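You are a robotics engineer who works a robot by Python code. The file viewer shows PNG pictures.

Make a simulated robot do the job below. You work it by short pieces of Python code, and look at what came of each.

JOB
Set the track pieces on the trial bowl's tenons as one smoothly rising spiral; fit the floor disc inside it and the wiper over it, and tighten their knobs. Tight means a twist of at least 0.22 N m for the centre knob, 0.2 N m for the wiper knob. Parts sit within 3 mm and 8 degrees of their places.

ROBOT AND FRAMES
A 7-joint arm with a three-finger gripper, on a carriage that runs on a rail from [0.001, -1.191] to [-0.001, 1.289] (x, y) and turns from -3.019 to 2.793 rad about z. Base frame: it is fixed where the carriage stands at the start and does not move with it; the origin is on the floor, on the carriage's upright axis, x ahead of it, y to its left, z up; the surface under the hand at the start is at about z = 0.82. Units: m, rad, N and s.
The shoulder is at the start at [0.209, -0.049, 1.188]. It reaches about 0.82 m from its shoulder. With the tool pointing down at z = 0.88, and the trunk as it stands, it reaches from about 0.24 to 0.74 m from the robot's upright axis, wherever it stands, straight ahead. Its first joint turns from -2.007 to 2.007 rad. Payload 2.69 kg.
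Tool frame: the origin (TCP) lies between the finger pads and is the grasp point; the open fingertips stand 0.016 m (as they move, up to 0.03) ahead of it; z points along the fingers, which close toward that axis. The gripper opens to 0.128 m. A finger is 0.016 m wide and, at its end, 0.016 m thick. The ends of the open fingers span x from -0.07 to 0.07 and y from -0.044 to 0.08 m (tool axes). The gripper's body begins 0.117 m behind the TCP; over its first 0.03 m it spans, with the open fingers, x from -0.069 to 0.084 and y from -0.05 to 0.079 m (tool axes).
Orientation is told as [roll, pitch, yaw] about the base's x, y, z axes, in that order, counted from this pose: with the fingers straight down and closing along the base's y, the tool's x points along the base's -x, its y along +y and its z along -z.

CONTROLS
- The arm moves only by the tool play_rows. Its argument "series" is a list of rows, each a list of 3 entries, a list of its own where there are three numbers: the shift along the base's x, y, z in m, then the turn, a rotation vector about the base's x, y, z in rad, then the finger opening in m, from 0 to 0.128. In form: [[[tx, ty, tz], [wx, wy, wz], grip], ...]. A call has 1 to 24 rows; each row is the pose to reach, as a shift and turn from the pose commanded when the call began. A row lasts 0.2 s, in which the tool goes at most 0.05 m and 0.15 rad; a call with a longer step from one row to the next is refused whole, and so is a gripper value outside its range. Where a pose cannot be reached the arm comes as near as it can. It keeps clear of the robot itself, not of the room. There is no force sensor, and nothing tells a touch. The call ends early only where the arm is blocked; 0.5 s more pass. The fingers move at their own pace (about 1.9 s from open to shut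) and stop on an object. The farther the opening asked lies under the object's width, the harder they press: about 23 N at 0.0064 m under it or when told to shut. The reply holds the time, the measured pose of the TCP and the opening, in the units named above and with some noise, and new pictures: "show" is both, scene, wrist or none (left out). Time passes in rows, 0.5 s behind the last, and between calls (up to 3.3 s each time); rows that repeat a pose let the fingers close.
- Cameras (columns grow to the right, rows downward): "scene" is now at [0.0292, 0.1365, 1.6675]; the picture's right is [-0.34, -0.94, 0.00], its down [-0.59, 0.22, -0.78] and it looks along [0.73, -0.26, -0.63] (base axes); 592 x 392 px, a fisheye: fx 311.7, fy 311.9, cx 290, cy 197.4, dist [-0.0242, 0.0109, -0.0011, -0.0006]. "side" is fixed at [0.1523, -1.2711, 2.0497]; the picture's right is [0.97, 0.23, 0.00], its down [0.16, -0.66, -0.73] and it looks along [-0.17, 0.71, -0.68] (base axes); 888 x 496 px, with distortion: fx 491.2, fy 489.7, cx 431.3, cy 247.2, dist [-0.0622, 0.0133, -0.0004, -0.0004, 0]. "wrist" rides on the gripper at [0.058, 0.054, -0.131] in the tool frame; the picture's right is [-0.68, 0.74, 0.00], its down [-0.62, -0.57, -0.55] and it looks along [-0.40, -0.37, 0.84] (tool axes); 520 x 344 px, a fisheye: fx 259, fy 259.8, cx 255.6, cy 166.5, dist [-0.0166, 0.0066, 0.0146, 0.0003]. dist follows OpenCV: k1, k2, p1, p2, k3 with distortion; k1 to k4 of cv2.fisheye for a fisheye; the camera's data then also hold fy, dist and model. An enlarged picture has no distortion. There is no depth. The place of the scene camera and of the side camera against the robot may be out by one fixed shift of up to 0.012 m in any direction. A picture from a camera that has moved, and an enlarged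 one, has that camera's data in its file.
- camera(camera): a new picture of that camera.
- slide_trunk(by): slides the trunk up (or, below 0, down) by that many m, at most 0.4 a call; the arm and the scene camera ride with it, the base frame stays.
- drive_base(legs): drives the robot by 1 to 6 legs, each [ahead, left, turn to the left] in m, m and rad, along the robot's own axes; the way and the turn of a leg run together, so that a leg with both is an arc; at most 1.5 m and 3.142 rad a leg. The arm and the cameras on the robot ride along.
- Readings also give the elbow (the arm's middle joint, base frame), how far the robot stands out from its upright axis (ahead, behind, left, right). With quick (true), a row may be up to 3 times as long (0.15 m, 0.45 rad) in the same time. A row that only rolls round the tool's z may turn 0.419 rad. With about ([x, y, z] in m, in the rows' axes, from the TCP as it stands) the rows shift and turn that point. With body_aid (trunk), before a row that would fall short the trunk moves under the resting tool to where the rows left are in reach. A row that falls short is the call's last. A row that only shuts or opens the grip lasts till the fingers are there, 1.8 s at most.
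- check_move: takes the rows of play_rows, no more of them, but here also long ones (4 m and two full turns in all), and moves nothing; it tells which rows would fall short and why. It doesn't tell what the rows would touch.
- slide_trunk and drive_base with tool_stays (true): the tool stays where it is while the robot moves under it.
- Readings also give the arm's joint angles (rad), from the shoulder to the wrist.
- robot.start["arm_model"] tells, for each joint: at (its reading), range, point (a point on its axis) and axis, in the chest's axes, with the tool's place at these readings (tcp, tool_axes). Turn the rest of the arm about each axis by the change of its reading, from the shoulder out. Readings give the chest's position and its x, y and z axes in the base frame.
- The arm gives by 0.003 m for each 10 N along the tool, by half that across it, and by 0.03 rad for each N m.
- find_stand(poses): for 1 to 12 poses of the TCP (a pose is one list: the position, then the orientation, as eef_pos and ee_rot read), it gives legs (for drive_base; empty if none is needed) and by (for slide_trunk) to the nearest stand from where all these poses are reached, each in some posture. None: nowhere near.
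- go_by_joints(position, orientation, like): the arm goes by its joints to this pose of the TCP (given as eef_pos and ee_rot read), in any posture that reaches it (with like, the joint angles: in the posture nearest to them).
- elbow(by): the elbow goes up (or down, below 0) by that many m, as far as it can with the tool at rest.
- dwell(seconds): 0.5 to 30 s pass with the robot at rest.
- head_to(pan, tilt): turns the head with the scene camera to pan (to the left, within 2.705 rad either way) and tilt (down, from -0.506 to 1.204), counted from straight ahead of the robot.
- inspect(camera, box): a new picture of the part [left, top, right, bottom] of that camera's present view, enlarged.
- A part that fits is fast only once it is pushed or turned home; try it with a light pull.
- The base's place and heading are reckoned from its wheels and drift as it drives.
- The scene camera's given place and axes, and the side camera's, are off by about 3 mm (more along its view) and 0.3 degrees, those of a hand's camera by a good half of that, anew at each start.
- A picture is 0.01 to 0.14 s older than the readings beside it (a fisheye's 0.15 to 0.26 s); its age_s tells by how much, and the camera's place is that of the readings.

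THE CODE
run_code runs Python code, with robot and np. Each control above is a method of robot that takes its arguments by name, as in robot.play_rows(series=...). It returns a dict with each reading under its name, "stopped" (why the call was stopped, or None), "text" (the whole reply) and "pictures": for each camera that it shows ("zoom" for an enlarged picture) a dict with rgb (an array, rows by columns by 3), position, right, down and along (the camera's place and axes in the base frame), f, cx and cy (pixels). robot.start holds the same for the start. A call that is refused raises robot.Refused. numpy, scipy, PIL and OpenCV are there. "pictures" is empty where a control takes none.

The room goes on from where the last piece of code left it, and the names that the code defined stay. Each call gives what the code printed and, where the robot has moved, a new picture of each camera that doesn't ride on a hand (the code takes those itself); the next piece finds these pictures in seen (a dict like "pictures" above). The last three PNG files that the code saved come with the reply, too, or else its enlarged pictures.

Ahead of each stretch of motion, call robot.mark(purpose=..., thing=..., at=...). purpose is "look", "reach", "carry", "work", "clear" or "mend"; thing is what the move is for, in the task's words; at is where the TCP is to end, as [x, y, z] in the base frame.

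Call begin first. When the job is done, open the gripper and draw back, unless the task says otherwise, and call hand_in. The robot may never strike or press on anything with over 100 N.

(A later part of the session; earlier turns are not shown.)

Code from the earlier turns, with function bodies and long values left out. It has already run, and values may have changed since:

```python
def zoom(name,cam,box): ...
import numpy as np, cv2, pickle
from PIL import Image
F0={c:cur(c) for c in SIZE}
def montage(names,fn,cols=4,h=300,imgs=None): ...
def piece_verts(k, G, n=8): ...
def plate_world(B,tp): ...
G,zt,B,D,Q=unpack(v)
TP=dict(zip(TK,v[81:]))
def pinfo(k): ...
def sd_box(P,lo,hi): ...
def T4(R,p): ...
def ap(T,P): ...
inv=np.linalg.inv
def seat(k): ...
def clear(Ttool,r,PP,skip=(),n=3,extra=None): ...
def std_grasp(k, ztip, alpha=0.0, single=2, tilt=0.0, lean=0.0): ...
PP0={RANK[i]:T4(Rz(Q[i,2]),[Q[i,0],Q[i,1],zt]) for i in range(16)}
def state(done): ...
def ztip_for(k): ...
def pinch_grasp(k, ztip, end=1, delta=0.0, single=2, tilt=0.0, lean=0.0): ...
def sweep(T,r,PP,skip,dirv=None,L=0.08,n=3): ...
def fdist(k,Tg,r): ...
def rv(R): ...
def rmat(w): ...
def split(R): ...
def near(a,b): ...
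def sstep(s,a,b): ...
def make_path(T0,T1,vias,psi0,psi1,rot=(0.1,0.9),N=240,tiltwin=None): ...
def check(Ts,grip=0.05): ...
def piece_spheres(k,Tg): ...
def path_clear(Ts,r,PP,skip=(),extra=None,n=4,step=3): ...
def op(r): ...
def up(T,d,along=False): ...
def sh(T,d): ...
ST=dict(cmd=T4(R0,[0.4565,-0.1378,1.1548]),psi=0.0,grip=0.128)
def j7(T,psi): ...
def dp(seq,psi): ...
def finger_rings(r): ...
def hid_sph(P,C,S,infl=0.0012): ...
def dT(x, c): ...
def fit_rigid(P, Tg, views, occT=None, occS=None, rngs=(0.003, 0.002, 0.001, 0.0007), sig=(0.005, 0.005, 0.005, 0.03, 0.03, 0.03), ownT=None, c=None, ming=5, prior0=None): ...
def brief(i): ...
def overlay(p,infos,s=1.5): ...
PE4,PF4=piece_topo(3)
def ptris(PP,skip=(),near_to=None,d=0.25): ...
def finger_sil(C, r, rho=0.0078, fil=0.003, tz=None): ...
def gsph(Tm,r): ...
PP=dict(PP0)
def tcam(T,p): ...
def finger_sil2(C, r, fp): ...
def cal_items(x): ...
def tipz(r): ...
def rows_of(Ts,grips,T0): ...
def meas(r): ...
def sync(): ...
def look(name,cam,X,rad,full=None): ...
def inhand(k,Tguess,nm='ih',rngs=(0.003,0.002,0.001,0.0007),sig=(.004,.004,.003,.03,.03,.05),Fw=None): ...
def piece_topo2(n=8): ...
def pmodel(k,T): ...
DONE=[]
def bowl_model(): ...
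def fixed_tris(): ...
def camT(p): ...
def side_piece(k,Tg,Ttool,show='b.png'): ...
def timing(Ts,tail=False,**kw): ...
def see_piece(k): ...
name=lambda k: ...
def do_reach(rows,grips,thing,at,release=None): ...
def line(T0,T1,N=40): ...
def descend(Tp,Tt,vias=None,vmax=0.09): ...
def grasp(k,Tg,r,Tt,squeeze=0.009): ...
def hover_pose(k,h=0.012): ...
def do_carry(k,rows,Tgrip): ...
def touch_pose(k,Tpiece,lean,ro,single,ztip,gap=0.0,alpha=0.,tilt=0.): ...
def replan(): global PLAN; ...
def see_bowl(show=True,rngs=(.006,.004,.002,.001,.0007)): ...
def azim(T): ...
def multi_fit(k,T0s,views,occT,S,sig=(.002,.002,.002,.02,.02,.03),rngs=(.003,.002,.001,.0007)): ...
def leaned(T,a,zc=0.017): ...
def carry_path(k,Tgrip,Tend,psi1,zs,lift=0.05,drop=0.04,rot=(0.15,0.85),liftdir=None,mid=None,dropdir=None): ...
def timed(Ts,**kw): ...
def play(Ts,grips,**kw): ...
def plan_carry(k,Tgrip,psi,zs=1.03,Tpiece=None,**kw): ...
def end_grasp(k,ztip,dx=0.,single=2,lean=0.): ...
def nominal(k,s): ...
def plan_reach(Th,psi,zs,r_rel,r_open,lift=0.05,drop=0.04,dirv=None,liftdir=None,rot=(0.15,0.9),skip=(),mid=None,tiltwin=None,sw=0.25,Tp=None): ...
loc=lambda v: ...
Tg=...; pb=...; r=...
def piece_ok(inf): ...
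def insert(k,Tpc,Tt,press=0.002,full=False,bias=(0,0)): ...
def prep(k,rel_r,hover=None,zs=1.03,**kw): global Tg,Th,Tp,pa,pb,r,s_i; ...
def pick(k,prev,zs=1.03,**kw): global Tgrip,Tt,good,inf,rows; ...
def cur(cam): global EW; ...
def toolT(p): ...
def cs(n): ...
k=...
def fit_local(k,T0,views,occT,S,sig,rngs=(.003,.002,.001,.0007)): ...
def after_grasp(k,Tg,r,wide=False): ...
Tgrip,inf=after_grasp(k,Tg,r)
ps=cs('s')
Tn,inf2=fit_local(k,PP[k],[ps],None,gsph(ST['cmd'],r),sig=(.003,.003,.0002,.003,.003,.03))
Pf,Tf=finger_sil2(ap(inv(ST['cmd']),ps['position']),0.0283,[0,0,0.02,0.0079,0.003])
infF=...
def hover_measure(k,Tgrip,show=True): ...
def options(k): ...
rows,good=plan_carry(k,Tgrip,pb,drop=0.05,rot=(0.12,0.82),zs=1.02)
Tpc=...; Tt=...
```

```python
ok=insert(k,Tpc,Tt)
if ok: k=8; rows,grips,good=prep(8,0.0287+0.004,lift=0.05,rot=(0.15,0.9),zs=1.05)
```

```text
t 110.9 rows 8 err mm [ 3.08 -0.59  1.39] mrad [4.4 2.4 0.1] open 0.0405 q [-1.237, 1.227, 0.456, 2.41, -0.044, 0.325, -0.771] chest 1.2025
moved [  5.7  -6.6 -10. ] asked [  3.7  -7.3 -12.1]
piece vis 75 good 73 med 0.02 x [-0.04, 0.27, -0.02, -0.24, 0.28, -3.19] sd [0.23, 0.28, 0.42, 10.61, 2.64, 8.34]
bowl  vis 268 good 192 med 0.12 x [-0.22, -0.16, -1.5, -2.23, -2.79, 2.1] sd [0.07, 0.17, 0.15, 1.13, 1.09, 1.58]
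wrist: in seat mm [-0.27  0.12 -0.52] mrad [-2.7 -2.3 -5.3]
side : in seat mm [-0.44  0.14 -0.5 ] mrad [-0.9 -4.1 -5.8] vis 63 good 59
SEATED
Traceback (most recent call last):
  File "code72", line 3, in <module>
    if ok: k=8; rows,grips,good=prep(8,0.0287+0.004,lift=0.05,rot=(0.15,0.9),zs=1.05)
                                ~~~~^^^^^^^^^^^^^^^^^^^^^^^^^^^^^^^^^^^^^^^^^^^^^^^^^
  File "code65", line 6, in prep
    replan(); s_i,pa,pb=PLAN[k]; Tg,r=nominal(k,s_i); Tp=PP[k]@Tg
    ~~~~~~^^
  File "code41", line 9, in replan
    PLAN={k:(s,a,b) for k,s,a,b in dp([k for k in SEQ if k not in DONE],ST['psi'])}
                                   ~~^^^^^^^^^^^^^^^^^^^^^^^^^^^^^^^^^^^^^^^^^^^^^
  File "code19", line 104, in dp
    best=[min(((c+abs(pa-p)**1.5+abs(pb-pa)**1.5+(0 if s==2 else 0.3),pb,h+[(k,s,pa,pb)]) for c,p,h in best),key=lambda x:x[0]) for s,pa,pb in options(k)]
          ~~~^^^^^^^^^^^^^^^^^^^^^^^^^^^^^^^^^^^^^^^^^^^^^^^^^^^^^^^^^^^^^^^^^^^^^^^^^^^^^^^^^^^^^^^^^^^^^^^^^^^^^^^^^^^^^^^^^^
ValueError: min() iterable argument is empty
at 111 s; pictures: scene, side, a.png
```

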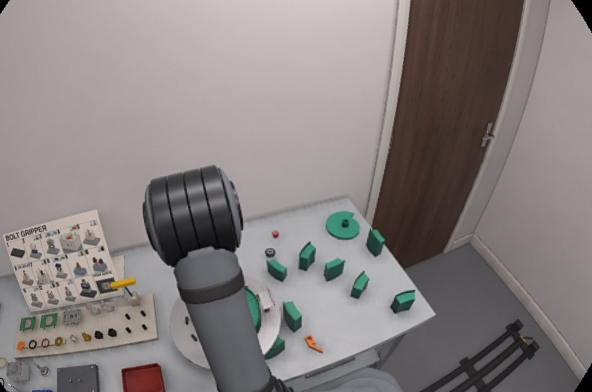

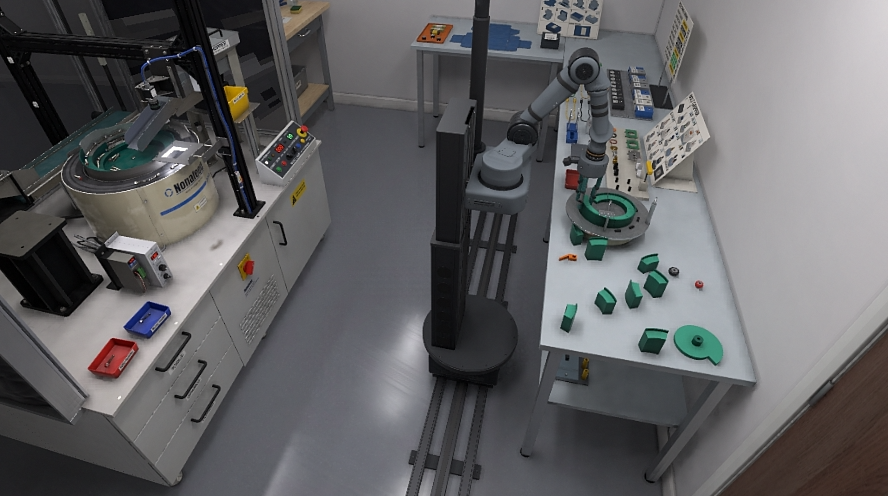

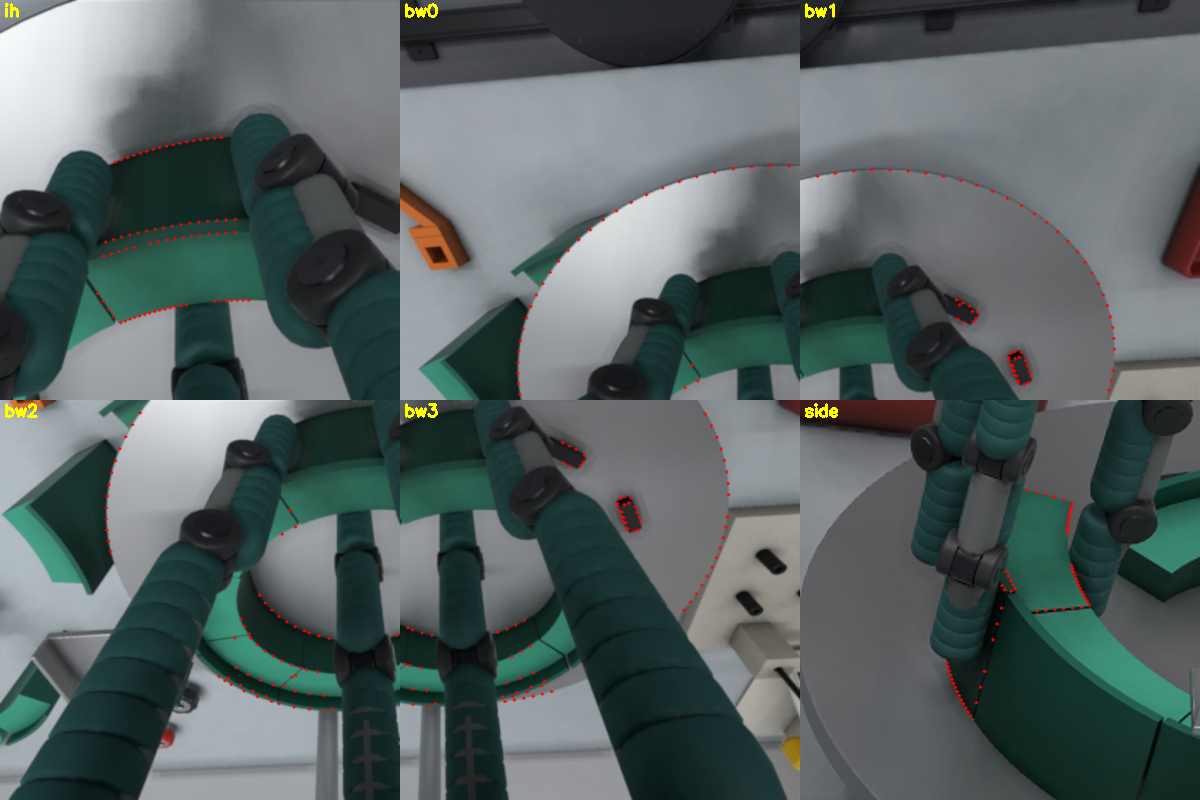

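```python
def options(k):
    o=[]
    for s in (0,1,2):
        Tg,r=nominal(k,s); A=PP0[k]@Tg; Bp=seat(k)@Tg; a=split(A[:3,:3])[1]; b=split(Bp[:3,:3])[1]
        for m in (-1,0,1):
            for n in (-1,0,1):
                pa,pb=a+2*np.pi*m,b+2*np.pi*n
                if abs(j7(A,pa))<2.65 and abs(j7(Bp,pb))<2.65 and abs(pa-pb)<3.6: o.append((s,pa,pb))
    return o
def dp(seq,psi):
    best=[(0,psi,[])]
    for k in seq:
        best=[min(((c+abs(pa-p)**1.3+abs(pb-pa)**1.3+(1.5 if s==2 and k!=15 else 0),pb,h+[(k,s,pa,pb)]) for c,p,h in best),key=lambda x:x[0]) for s,pa,pb in options(k)]
    return min(best,key=lambda x:x[0])[2]
def see_piece(k):
    Fw=cur('wrist'); Tm=toolT(Fw); rc=ST['r']['opening']/2+0.008
    look('ih','wrist',ap(PP[k],[0,0,pinfo(k)[2]*0.6]),0.055,Fw); p=cs('ih'); P,T_,TT=pmodel(k,PP[k])
    occ=[ptris(PP,(k,),PP[k][:3,3],0.15)]; c=plate_world(B,TP)[::4]; occ.append(np.array([[c[0],c[i],c[i+1]] for i in range(1,29)]))
    dd,inf=fit_rigid(P,T_,[p],np.vstack(occ+[fixed_tris()]),gsph(Tm,rc),ownT=TT,sig=(.003,.003,.0008,.003,.003,.006),rngs=(.005,.003,.002,.001,.0007))
    print('piece',k,brief(inf)); Image.fromarray(overlay(p,[inf],1.2)).save('a.png')
    return inv(dd)@Tm,inf
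k=8; rows,grips,good=prep(8,0.0287+0.004,lift=0.05,rot=(0.15,0.9),zs=1.05)
```

```text
{8: (2, -30, 1), 10: (1, 2, 53), 11: (2, 41, -99), 12: (1, -40, -11), 13: (1, 6, -42), 15: (2, -137, 52), 14: (1, 62, -73), 9: (2, 44, -33)}
pick [(29.7, 'table'), (36.3, 'p13'), (49.7, 'wpost')] 
place [(6.2, 'p7'), (11.9, 'p0'), (29.6, 'plate')] 
hover [(5.7, 'p0'), (5.9, 'p7'), (6.0, 't8'), (12.0, 'plate')]
clear [(2.9, 'p7', 0.04), (4.5, 'p6', 0.03), (17.8, 'p8', 1.0), (29.1, 'plate', 0.0)] 
 mid [(17.8, 'p8', 1.0), (39.9, 'chute', 0.45), (44.3, 'p13', 1.0)]
16 every row is in reach
at 111 s; pictures: scene, side
```

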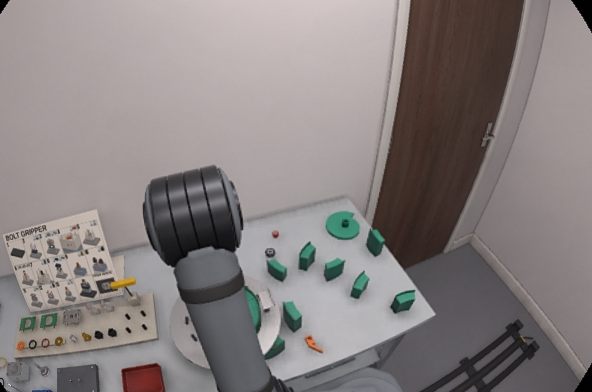

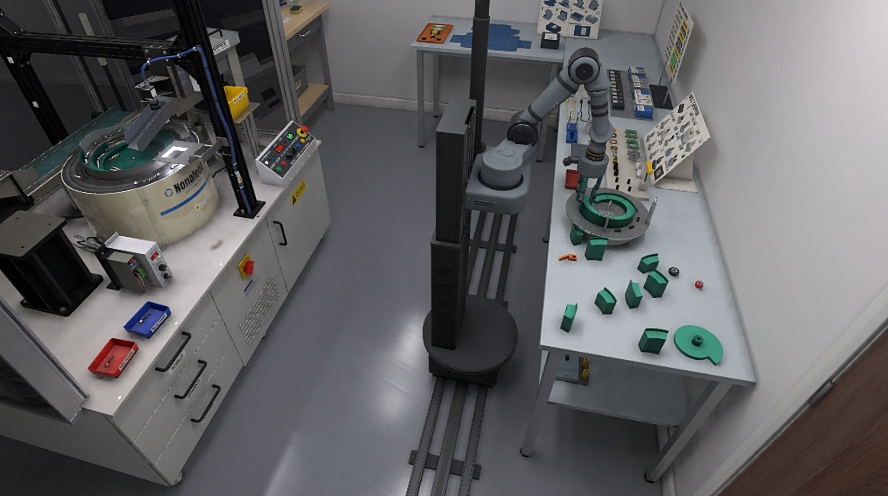

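```python
if good: pick(8,7,drop=0.05,rot=(0.12,0.8),zs=1.04)
if good: Tpc,Tt,inf,infB=do_carry(k,rows,Tgrip)
```

```text
t 111.6 rows 1 err mm [ 2.38 -2.09  0.99] mrad [4.4 2.4 0.1] open 0.0497 q [-1.236, 1.23, 0.459, 2.412, -0.04, 0.318, -0.777] chest 1.2024
t 115.0 rows 16 err mm [ 3.65 -1.26  0.97] mrad [ 0.3 -1.   2.9] open 0.0536 q [-0.663, 0.956, 0.956, 1.379, -0.251, 0.941, -0.023] chest 1.2031
piece 8 vis 125 good 111 med 0.04 x [-2.52, 1.42, -1.27, 1.4, 0.24, -4.07] sd [0.13, 0.23, 0.48, 2.04, 2.53, 3.12]
t 117.7 rows 6 err mm [-0.73  1.48 -1.84] mrad [ 0.3 -1.  -2.1] open 0.0404 q [-0.679, 0.977, 1.061, 1.381, -0.216, 0.815, 0.019] chest 1.203
opening 0.0404 expected 0.0414 | in hand vis 76 good 65 med 0.03 x [-0.04, -0.88, 1.4, -1.13, -6.59, -14.03] sd [0.21, 0.28, 0.38, 7.05, 2.68, 7.22]
clear [(5.4, 'p7', 0.92), (5.7, 'p0', 0.99), (6.0, 't8', 1.0), (8.4, 'table', 0.0), (12.0, 'plate', 1.0)] 
 mid [(50.8, 'chute', 0.43), (58.2, 'p7', 1.0), (66.5, 'wpost', 0.33)]
16 every row is in reach
t 121.3 rows 16 err mm [ 0.38  0.95 -1.44] mrad [ 1.2 -0.5 -1.5] open 0.0404 q [-1.391, 1.148, 0.475, 2.234, -0.136, 0.499, 0.084] chest 1.2049
piece vis 76 good 76 med 0.03 x [-0.03, 0.04, -0.0, -1.62, -0.19, 1.97] sd [0.24, 0.3, 0.43, 10.23, 2.52, 7.94]
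bowl  vis 261 good 161 med 0.18 x [1.83, -0.36, 0.06, -3.62, -2.21, 1.31] sd [0.1, 0.15, 0.18, 1.18, 1.36, 1.49]
wrist: in seat mm [ 5.36 -3.19 11.96] mrad [-3.6 -4.   0.7]
side : in seat mm [ 5.26 -3.26 11.93] mrad [ 1.2 -1.  -0.5] vis 143 good 127
at 121 s; pictures: scene, side, a.png
```

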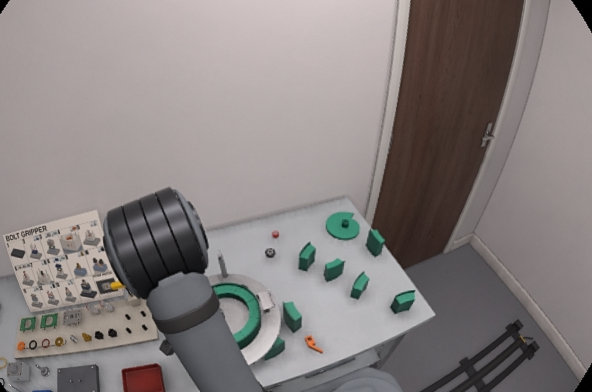

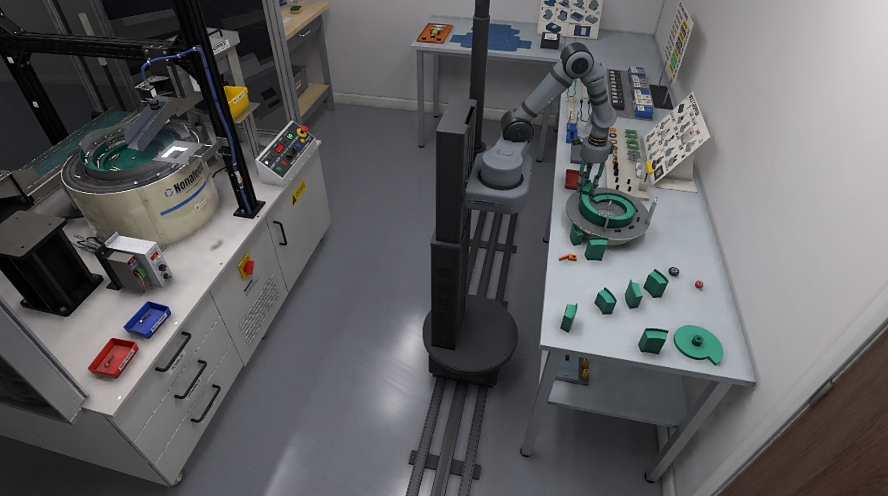

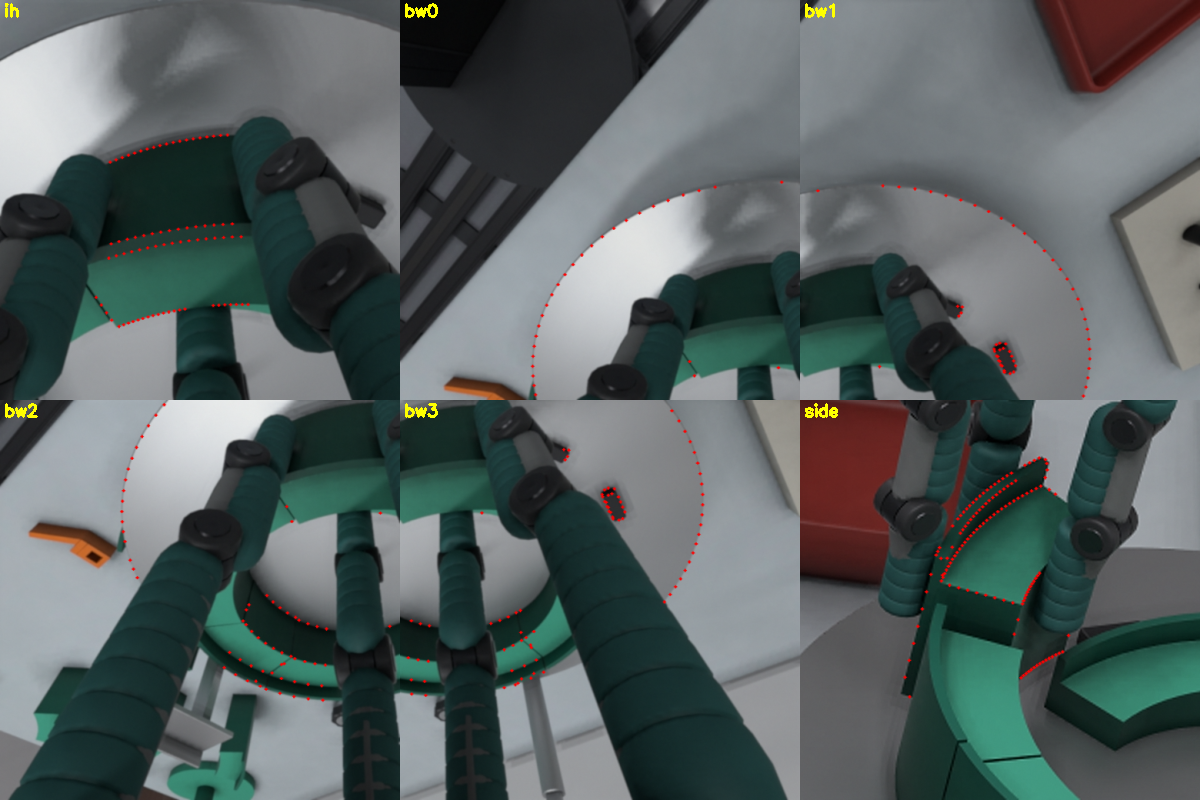

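```python
ok=insert(k,Tpc,Tt)
if ok: k=10; rows,grips,good=prep(10,0.0287+0.004,lift=0.05,rot=(0.15,0.9),zs=1.04)
```

```text
t 122.8 rows 7 err mm [ 1.64 -0.17  1.14] mrad [-1.4 -3.6 -0.1] open 0.0404 q [-1.382, 1.161, 0.515, 2.239, -0.12, 0.445, 0.075] chest 1.205
moved [  2.5  -6.5 -11.4] asked [  2.8  -5.5 -13.9]
piece vis 76 good 75 med 0.03 x [-0.12, 0.21, 0.06, -1.82, -3.47, -0.03] sd [0.24, 0.28, 0.43, 10.18, 2.53, 7.85]
bowl  vis 277 good 170 med 0.18 x [-0.51, -0.26, -1.93, 1.26, -2.53, 1.32] sd [0.11, 0.15, 0.18, 1.18, 1.3, 1.55]
wrist: in seat mm [-0.28 -0.35 -0.01] mrad [ 0.6 -5.  -1.4]
side : in seat mm [-0.29 -0.34 -0.28] mrad [ 1.5 -2.3 -2. ] vis 129 good 110
SEATED
{10: (1, 2, 53), 11: (2, 41, -99), 12: (1, -40, -11), 13: (1, 6, -42), 15: (2, -137, 52), 14: (1, 62, -73), 9: (2, 44, -33)}
pick [(38.1, 'table'), (43.2, 'p11'), (73.4, 'p12')] 
place [(12.7, 'p1'), (17.9, 'p0'), (32.0, 't1')] 
hover [(3.7, 'p1'), (4.1, 'p0'), (6.0, 't10'), (12.0, 'plate')]
clear [(2.6, 'p8', 0.03), (5.1, 'p7', 0.03), (17.8, 'p10', 1.0), (18.1, 'p0', 0.0)] 
 mid [(17.8, 'p10', 1.0), (34.1, 'chute', 0.37), (51.6, 'p11', 1.0)]
17 every row is in reach
at 123 s; pictures: scene, side, a.png
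```

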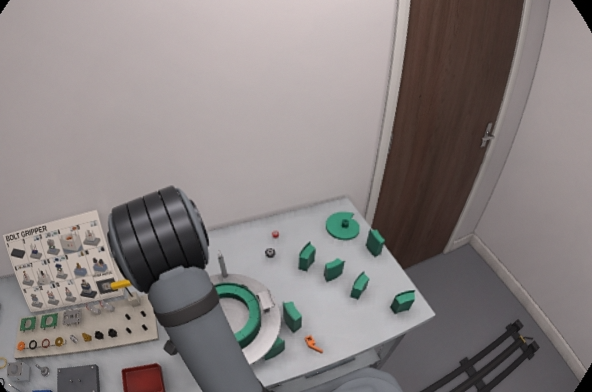

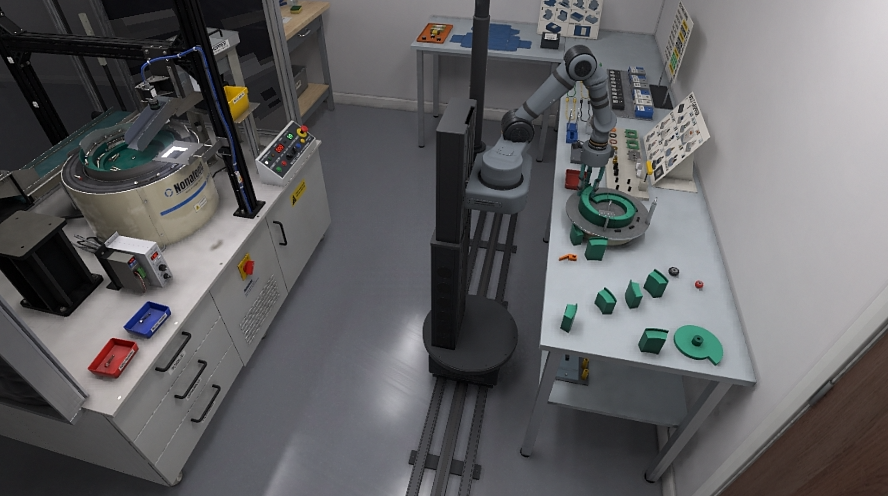

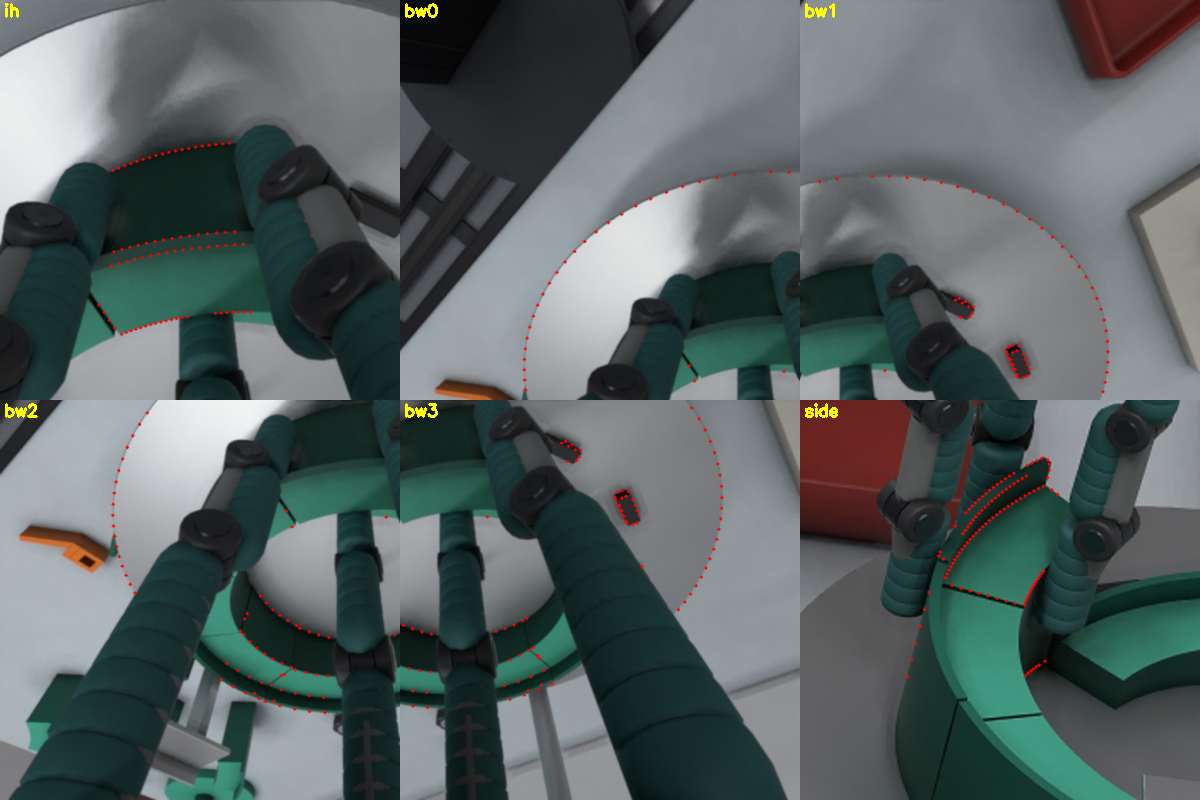

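```python
def hover_pose(k,h=0.012):
    off=np.zeros(3); rm,ha,_,_=pinfo(k)
    L,Rr=(k-1 in DONE),(k+1 in DONE or k==15)
    if L and not Rr: off+=0.0035*np.array([np.sin(ha),-np.cos(ha),0])
    if Rr and not L: off+=0.005*np.array([np.sin(ha),np.cos(ha),0])
    if k>=8: off+=[0.004,0,0]
    if L and Rr: off=np.array([0.014,0,0])
    return seat(k)@T4(np.eye(3),off+[0,0,h])
if good: pick(10,8,drop=0.05,rot=(0.12,0.8),zs=1.03)
if good: Tpc,Tt,inf,infB=do_carry(k,rows,Tgrip)
```

```text
t 123.4 rows 1 err mm [ 0.75 -0.36 -1.56] mrad [-1.4 -2.6 -0.1] open 0.0489 q [-1.382, 1.162, 0.52, 2.239, -0.117, 0.438, 0.075] chest 1.2049
t 127.1 rows 17 err mm [ 1.15  0.53 -1.07] mrad [-3.3 -1.5  1.8] open 0.054 q [-0.382, 1.264, 0.826, 1.658, -0.202, 0.764, -1.112] chest 1.204
piece 10 vis 188 good 182 med 0.03 x [-0.48, 0.64, 0.35, -0.42, 0.24, -0.9] sd [0.1, 0.1, 0.32, 2.22, 1.88, 1.86]
t 129.3 rows 6 err mm [ 0.76 -0.24 -0.77] mrad [-3.3 -1.5  1.8] open 0.041 q [-0.393, 1.274, 0.939, 1.648, -0.169, 0.642, -1.077] chest 1.204
opening 0.041 expected 0.0416 | in hand vis 144 good 126 med 0.03 x [0.01, -0.25, 0.19, 2.3, -2.79, -3.84] sd [0.08, 0.16, 0.32, 3.35, 3.74, 2.65]
clear [(5.1, 'p1', 0.98), (5.5, 'p0', 0.98), (6.0, 't10', 1.0), (9.1, 'table', 0.0), (12.0, 'plate', 1.0)] 
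 mid [(35.5, 'chute', 0.51), (62.1, 'cpost', 0.99), (73.2, 'p8', 1.0)]
20 every row is in reach
t 133.7 rows 20 err mm [ 0.97  1.52 -0.61] mrad [ 1.2 -2.4  1.3] open 0.0407 q [-1.164, 0.805, 0.665, 1.761, -0.223, 0.833, -0.794] chest 1.2038
piece vis 145 good 130 med 0.04 x [-0.02, -0.09, -0.07, 0.83, -0.27, 1.88] sd [0.08, 0.15, 0.31, 3.43, 3.58, 2.56]
bowl  vis 317 good 235 med 0.14 x [-0.85, -1.94, 0.67, 1.68, 0.63, -4.14] sd [0.11, 0.06, 0.2, 1.45, 1.66, 0.9]
wrist: in seat mm [ 6.06 -0.53 11.25] mrad [-0.1  1.3  6. ]
side : in seat mm [ 6.    0.07 11.69] mrad [-1.  -0.4  3.5] vis 147 good 136
at 134 s; pictures: scene, side, a.png
```

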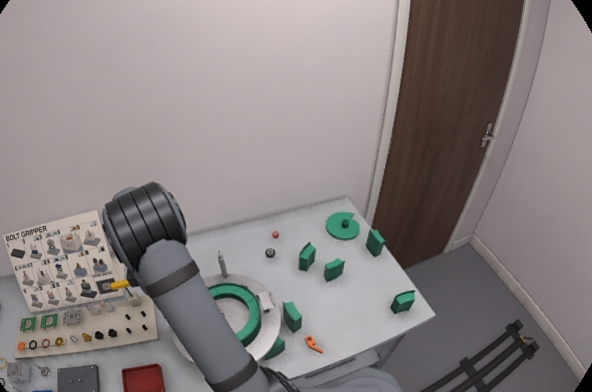

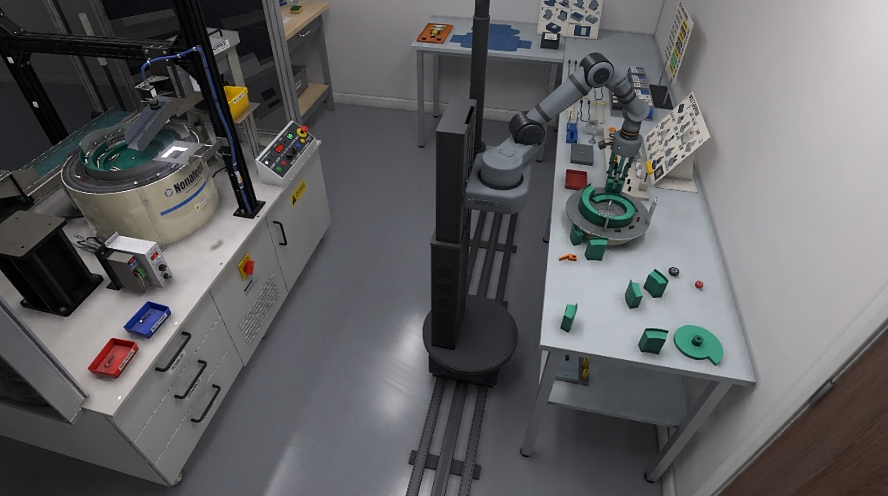

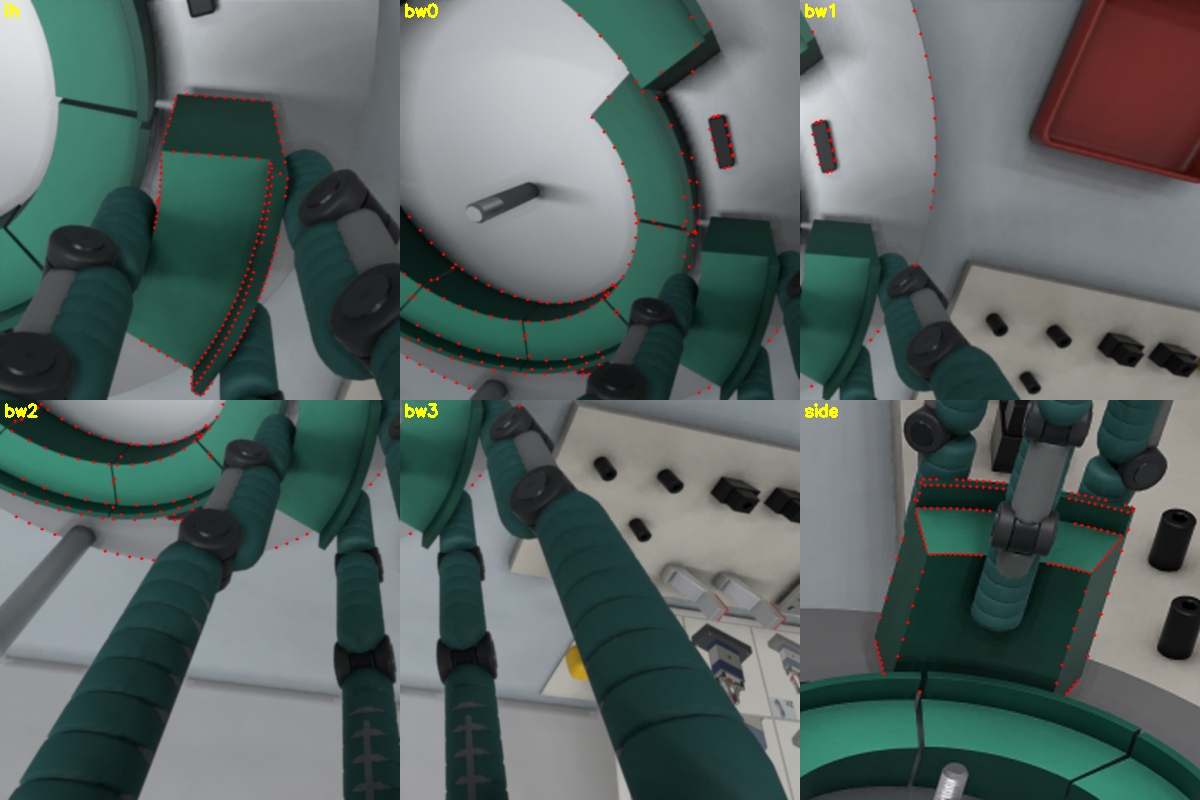

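```python
ok=insert(k,Tpc,Tt)
if ok:
    k=11; rows,grips,good=prep(11,0.0288+0.004,lift=0.05,rot=(0.15,0.9),zs=1.05)
    if good: pick(11,10,drop=0.05,rot=(0.12,0.8),zs=1.05)
    if good: Tpc,Tt,inf,infB=do_carry(k,rows,Tgrip)
```

```text
t 135.2 rows 7 err mm [ 0.81 -1.54  1.43] mrad [ 4.3 -1.5 -8.1] open 0.0407 q [-1.166, 0.819, 0.688, 1.78, -0.209, 0.784, -0.784] chest 1.2053
moved [ -0.9  -6.9 -11.9] asked [ -1.1  -5.9 -13.6]
piece vis 144 good 126 med 0.03 x [0.12, 0.03, 0.26, -0.82, 1.05, 2.22] sd [0.08, 0.16, 0.31, 3.44, 3.94, 2.69]
bowl  vis 289 good 223 med 0.13 x [0.27, 0.05, -1.38, -1.18, -0.87, 4.27] sd [0.11, 0.05, 0.19, 1.44, 1.75, 0.98]
wrist: in seat mm [-0.02  0.25 -0.36] mrad [ 0.2  0.  -2. ]
side : in seat mm [-0.03  0.27 -0.52] mrad [ 0.3  0.2 -4.7] vis 131 good 120
SEATED
{11: (2, 41, -99), 12: (1, -40, -11), 13: (1, 6, -42), 15: (2, -137, 52), 14: (1, 62, -73), 9: (2, 44, -33)}
pick [(41.1, 'p13'), (42.3, 'table'), (127.1, 'p14')] 
place [(5.7, 'p10'), (13.9, 'p1'), (13.9, 'p2')] 
hover [(4.9, 'p1'), (6.0, 'p10'), (6.0, 't11'), (6.7, 'p2')]
clear [(2.4, 'p10', 0.02), (17.8, 'p11', 1.0), (20.8, 'p1', 0.0), (24.8, 'p0', 0.0)] 
 mid [(17.8, 'p11', 1.0), (45.6, 'chute', 0.43), (51.4, 'p13', 1.0)]
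17 every row is in reach
t 135.9 rows 1 err mm [ 0.93 -0.34 -1.97] mrad [ 4.3 -1.5 -8.1] open 0.0494 q [-1.168, 0.822, 0.693, 1.782, -0.208, 0.773, -0.78] chest 1.2051
t 139.6 rows 17 err mm [ 0.49 -1.68 -0.77] mrad [ 3.5 -2.6 -6. ] open 0.0531 q [-0.312, 0.981, 0.862, 1.543, -0.223, 0.862, -1.611] chest 1.2037
piece 11 vis 126 good 114 med 0.03 x [-0.19, 1.75, -0.18, -1.63, -0.39, 2.8] sd [0.19, 0.13, 0.43, 2.59, 1.68, 2.95]
t 141.6 rows 6 err mm [-0.79  1.45 -1.07] mrad [-1.9  0.7 -4. ] open 0.041 q [-0.377, 1.049, 0.991, 1.499, -0.206, 0.757, -1.576] chest 1.2078
opening 0.041 expected 0.0416 | in hand vis 85 good 59 med 0.04 x [-0.19, 0.78, 0.7, -1.37, 2.83, 3.22] sd [0.23, 0.31, 0.38, 6.68, 2.68, 6.1]
clear [(4.9, 'p1', 0.98), (6.0, 'p10', 1.0), (6.0, 't11', 1.0), (6.7, 'p2', 0.97), (9.2, 'table', 0.0)] 
 mid [(33.6, 'wpost', 0.85), (68.6, 'p10', 1.0), (71.2, 'chute', 0.54)]
24 every row is in reach
t 146.8 rows 24 err mm [ 1.08 -0.28  0.59] mrad [ 4.9 -0.7 -2.3] open 0.0409 q [-1.253, 1.03, 0.846, 1.353, -0.29, 1.101, 1.651] chest 1.2057
piece vis 85 good 75 med 0.05 x [0.03, -0.23, 0.07, -1.32, -3.6, 2.68] sd [0.24, 1.1, 0.44, 9.05, 2.32, 10.42]
bowl  vis 294 good 203 med 0.17 x [0.7, -0.65, -0.47, -3.66, 0.44, -3.68] sd [0.16, 0.14, 0.21, 1.34, 1.32, 1.55]
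wrist: in seat mm [ 5.15 -2.72 12.55] mrad [ 0.8 -6.6  6.4]
side : in seat mm [ 5.1  -2.68 11.89] mrad [ 3.5 -3.6  4.5] vis 127 good 120
at 147 s; pictures: scene, side, a.png
```

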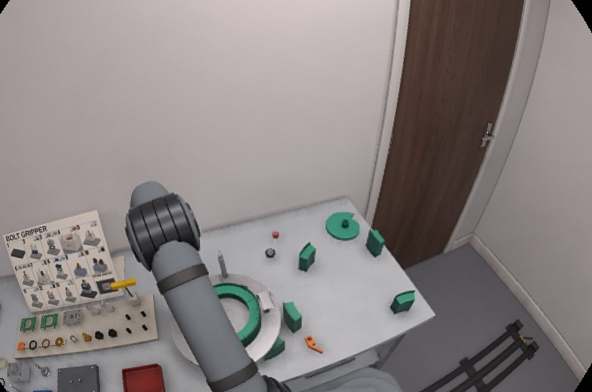

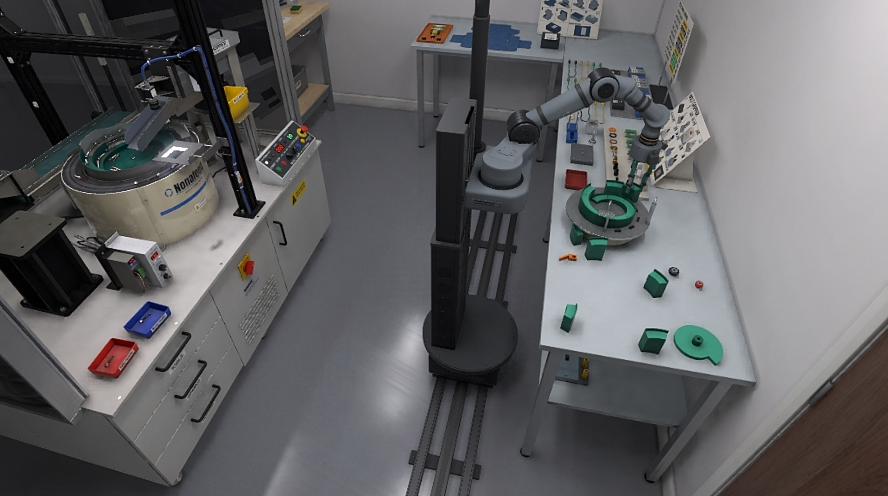

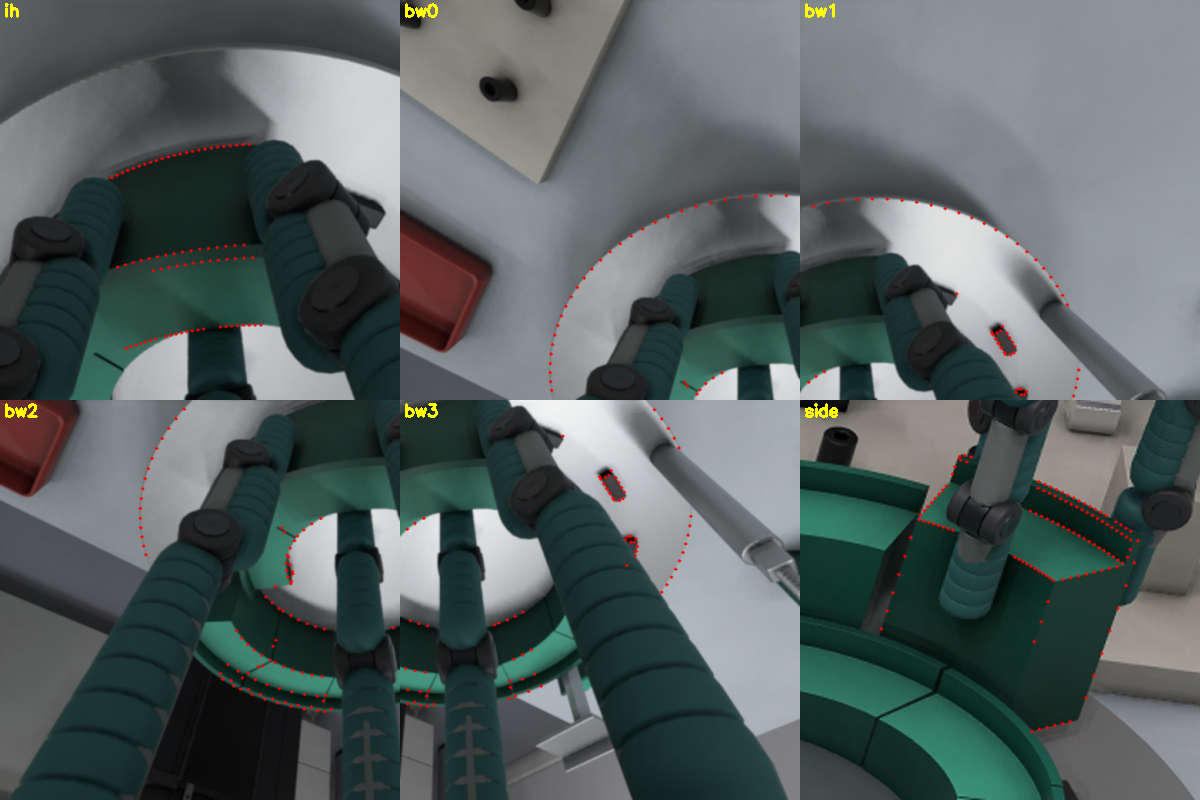

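```python
ok=insert(k,Tpc,Tt)
if ok:
    k=12; rows,grips,good=prep(12,0.0288+0.004,lift=0.05,rot=(0.15,0.9),zs=1.05)
    if good: pick(12,11,drop=0.05,rot=(0.12,0.8),zs=1.05)
    if good: Tpc,Tt,inf,infB=do_carry(k,rows,Tgrip)
```

```text
t 148.3 rows 7 err mm [1.32 0.7  1.03] mrad [-8.8  0.5 -5.5] open 0.0409 q [-1.271, 1.047, 0.866, 1.372, -0.286, 1.061, 1.679] chest 1.2058
moved [ -6.   -0.7 -13.6] asked [ -5.4  -2.  -14.1]
piece vis 83 good 73 med 0.04 x [-0.17, 0.25, 0.42, -0.51, -5.8, 0.56] sd [0.24, 0.32, 0.44, 9.2, 2.25, 6.67]
bowl  vis 338 good 237 med 0.17 x [-0.25, 0.17, -2.62, 9.57, -3.03, 2.43] sd [0.12, 0.11, 0.16, 1.13, 1.03, 1.13]
wrist: in seat mm [ 0.19 -0.07  1.04] mrad [-4.7  3.3 -1.9]
side : in seat mm [ 0.15 -0.06 -0.14] mrad [ 0.1  4.4 -3.3] vis 116 good 113
SEATED
{12: (1, -40, -11), 13: (1, 6, -42), 15: (2, -137, 52), 14: (1, 62, -73), 9: (2, 44, -33)}
pick [(46.5, 'table'), (181.3, 'p14'), (244.1, 'wip')] 
place [(5.2, 'p11'), (15.0, 'p2'), (23.0, 'p3')] 
hover [(5.3, 'p2'), (5.7, 'p11'), (6.0, 't12'), (7.3, 'p3')]
clear [(1.8, 'p11', 0.02), (5.6, 'p10', 0.02), (17.7, 'p12', 1.0), (23.3, 'p1', 0.0)] 
 mid [(17.7, 'p12', 1.0), (45.9, 'chute', 0.3), (57.9, 'wpost', 0.03)]
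20 every row is in reach
t 148.9 rows 1 err mm [1.62 0.5  0.73] mrad [-8.6  1.5 -5.5] open 0.0491 q [-1.272, 1.049, 0.869, 1.374, -0.283, 1.054, 1.679] chest 1.2056
t 153.2 rows 20 err mm [ 1.22 -0.44 -0.53] mrad [-4.9 -2.8 -2.9] open 0.0534 q [-0.368, 1.6, 0.894, 1.466, -0.239, 0.902, -0.763] chest 1.2082
piece 12 vis 181 good 174 med 0.06 x [-1.69, 1.76, -0.96, 3.06, 1.94, 1.84] sd [0.05, 0.14, 0.34, 2.25, 1.89, 1.97]
t 155.2 rows 6 err mm [-0.06  2.4  -1.33] mrad [-3.  -0.5 -3.9] open 0.0414 q [-0.377, 1.611, 1.0, 1.461, -0.206, 0.787, -0.731] chest 1.2082
opening 0.0414 expected 0.0417 | in hand vis 145 good 130 med 0.04 x [-0.02, 0.15, 0.53, 3.71, 1.71, 1.11] sd [0.08, 0.16, 0.33, 2.96, 2.96, 2.65]
clear [(5.2, 'p2', 0.98), (5.7, 'p11', 1.0), (6.0, 't12', 1.0), (7.2, 'p3', 0.97), (10.4, 'table', 0.0)] 
 mid [(42.2, 'wpost', 1.0), (54.0, 'chute', 0.73), (85.0, 'p11', 1.0)]
21 every row is in reach
t 159.9 rows 21 err mm [-0.67  0.38 -2.44] mrad [ 1.8  0.7 -0.4] open 0.0414 q [-1.112, 0.988, 0.876, 1.311, -0.305, 1.119, 0.012] chest 1.2119
piece vis 134 good 119 med 0.04 x [0.01, -0.01, 0.13, -0.61, -1.14, 1.27] sd [0.09, 0.23, 0.4, 7.89, 3.36, 2.67]
bowl  vis 312 good 231 med 0.15 x [1.23, -0.04, 2.63, 1.79, 3.6, -1.39] sd [0.07, 0.12, 0.18, 1.07, 1.64, 0.99]
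wrist: in seat mm [ 3.81 -3.    9.52] mrad [-3.3 -4.1  2.7]
side : in seat mm [ 3.31 -2.81  9.87] mrad [ 1.9 -1.7  0.8] vis 144 good 135
at 160 s; pictures: scene, side, a.png
```

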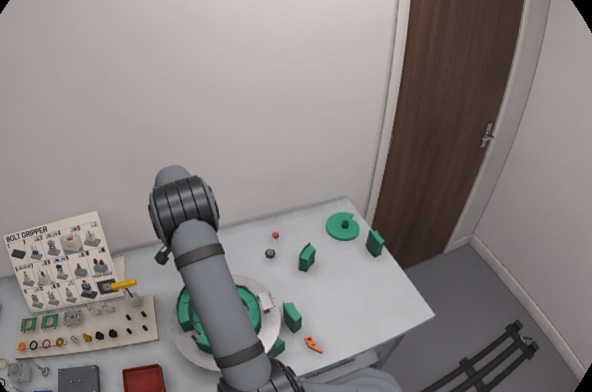

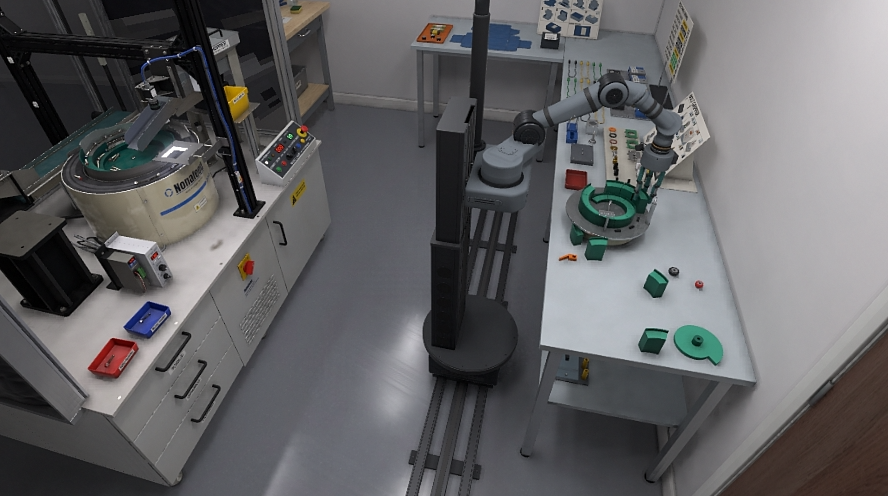

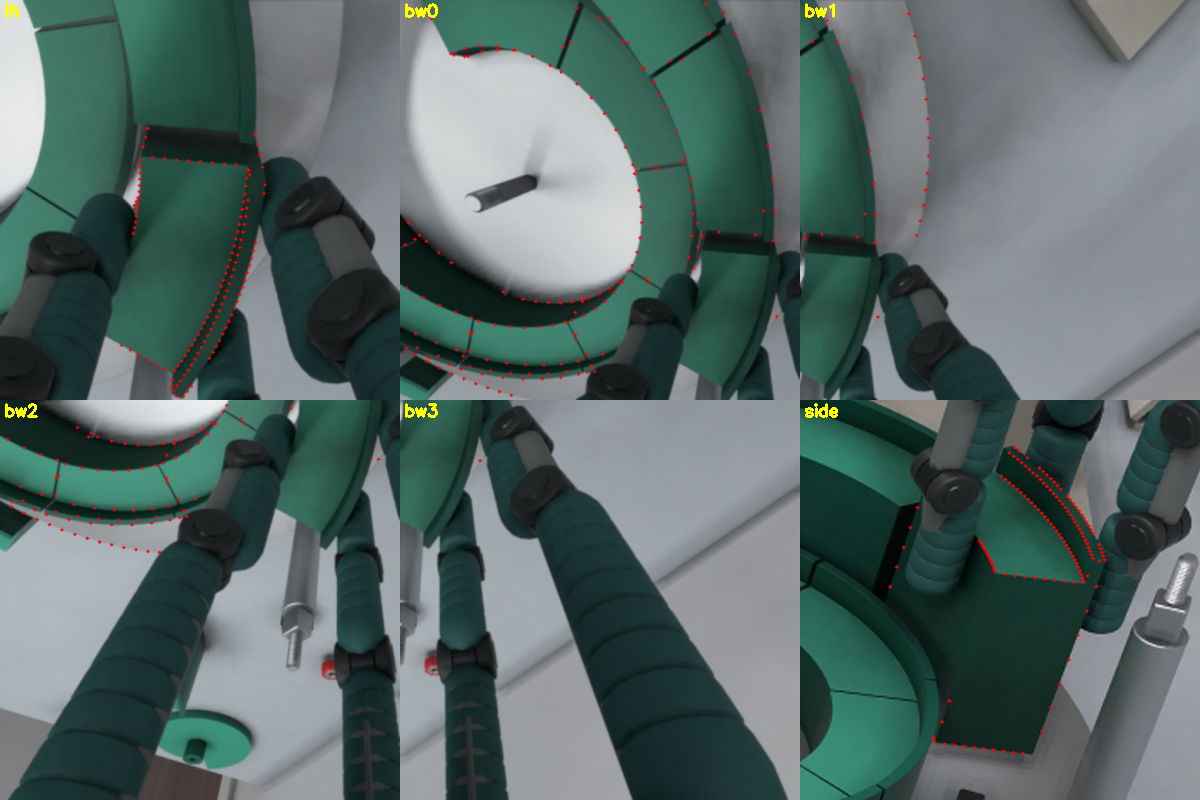

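```python
ok=insert(k,Tpc,Tt)
_hp=hover_pose
def hover_pose(k,h=0.012):
    if k==13: return seat(k)@T4(np.eye(3),[0.0035,-0.004,h])
    return _hp(k,h)
if ok:
    k=13; rows,grips,good=prep(13,0.0288+0.004,lift=0.06,rot=(0.2,0.9),zs=1.06)
    if good: pick(13,12,drop=0.06,rot=(0.1,0.6),zs=1.06,lift=0.08)
```

```text
t 161.4 rows 7 err mm [ 1.68 -0.62  2.46] mrad [ 1.3  2.7 -2.1] open 0.0414 q [-1.127, 1.0, 0.89, 1.326, -0.298, 1.082, 0.031] chest 1.211
moved [-3.7  1.  -9.2] asked [ -4.2   1.8 -11.8]
piece vis 118 good 108 med 0.04 x [-0.26, 0.28, 0.13, -1.14, -4.93, 2.91] sd [0.11, 0.29, 0.48, 8.72, 4.89, 3.0]
bowl  vis 289 good 198 med 0.14 x [-0.65, -0.3, -1.83, 5.32, 0.68, -1.36] sd [0.07, 0.13, 0.19, 1.18, 1.61, 0.99]
wrist: in seat mm [ 0.73  0.32 -0.04] mrad [-6.4 -4.1  4.3]
side : in seat mm [ 0.54  0.38 -0.3 ] mrad [-0.9 -0.3  1.6] vis 138 good 132
SEATED
{13: (1, 6, -42), 15: (2, -137, 52), 14: (1, 62, -73), 9: (2, 44, -33)}
pick [(50.7, 'table'), (80.6, 'kb'), (121.7, 'kr')] 
place [(5.1, 'p12'), (12.2, 'wpost'), (16.2, 'p3')] 
hover [(3.9, 'p3'), (6.0, 't13'), (6.3, 'p12'), (6.8, 'p2')]
clear [(1.7, 'p12', 0.0), (5.0, 'p11', 0.0), (17.7, 'p13', 1.0), (20.0, 'wpost', 0.2)] 
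 mid [(17.7, 'p13', 1.0), (19.9, 'wpost', 0.03), (55.9, 'p12', 0.0)]
14 every row is in reach
t 162.1 rows 1 err mm [ 1.48 -0.31  1.06] mrad [ 1.3  2.7 -2.1] open 0.0498 q [-1.129, 1.002, 0.892, 1.328, -0.297, 1.079, 0.033] chest 1.2109
t 165.3 rows 14 err mm [ 2.03  1.07 -1.03] mrad [ 4.2  3.  -9.4] open 0.0536 q [-0.459, 0.916, 1.035, 1.127, -0.314, 1.154, -0.864] chest 1.2085
piece 13 vis 181 good 177 med 0.03 x [0.18, -3.04, -0.13, -1.34, -1.61, 5.44] sd [0.11, 0.11, 0.33, 2.05, 1.78, 1.88]
t 167.4 rows 6 err mm [ 1.02 -1.5   1.96] mrad [ 4.2  3.  -0.4] open 0.0411 q [-0.457, 0.92, 1.133, 1.115, -0.283, 1.052, -0.843] chest 1.2085
opening 0.0411 expected 0.0418 | in hand vis 147 good 132 med 0.04 x [-0.07, 0.37, -0.58, -4.16, -1.38, 2.76] sd [0.08, 0.16, 0.33, 2.82, 2.52, 2.53]
clear [(3.7, 'wpost', 0.83), (3.9, 'p3', 1.0), (6.0, 't13', 1.0), (6.2, 'table', 0.0), (6.3, 'p12', 1.0)] 
 mid [(6.9, 'wpost', 0.97), (43.7, 'p12', 1.0), (77.4, 'p3', 1.0)]
17 every row is in reach
at 167 s; pictures: scene, side, a.png
```

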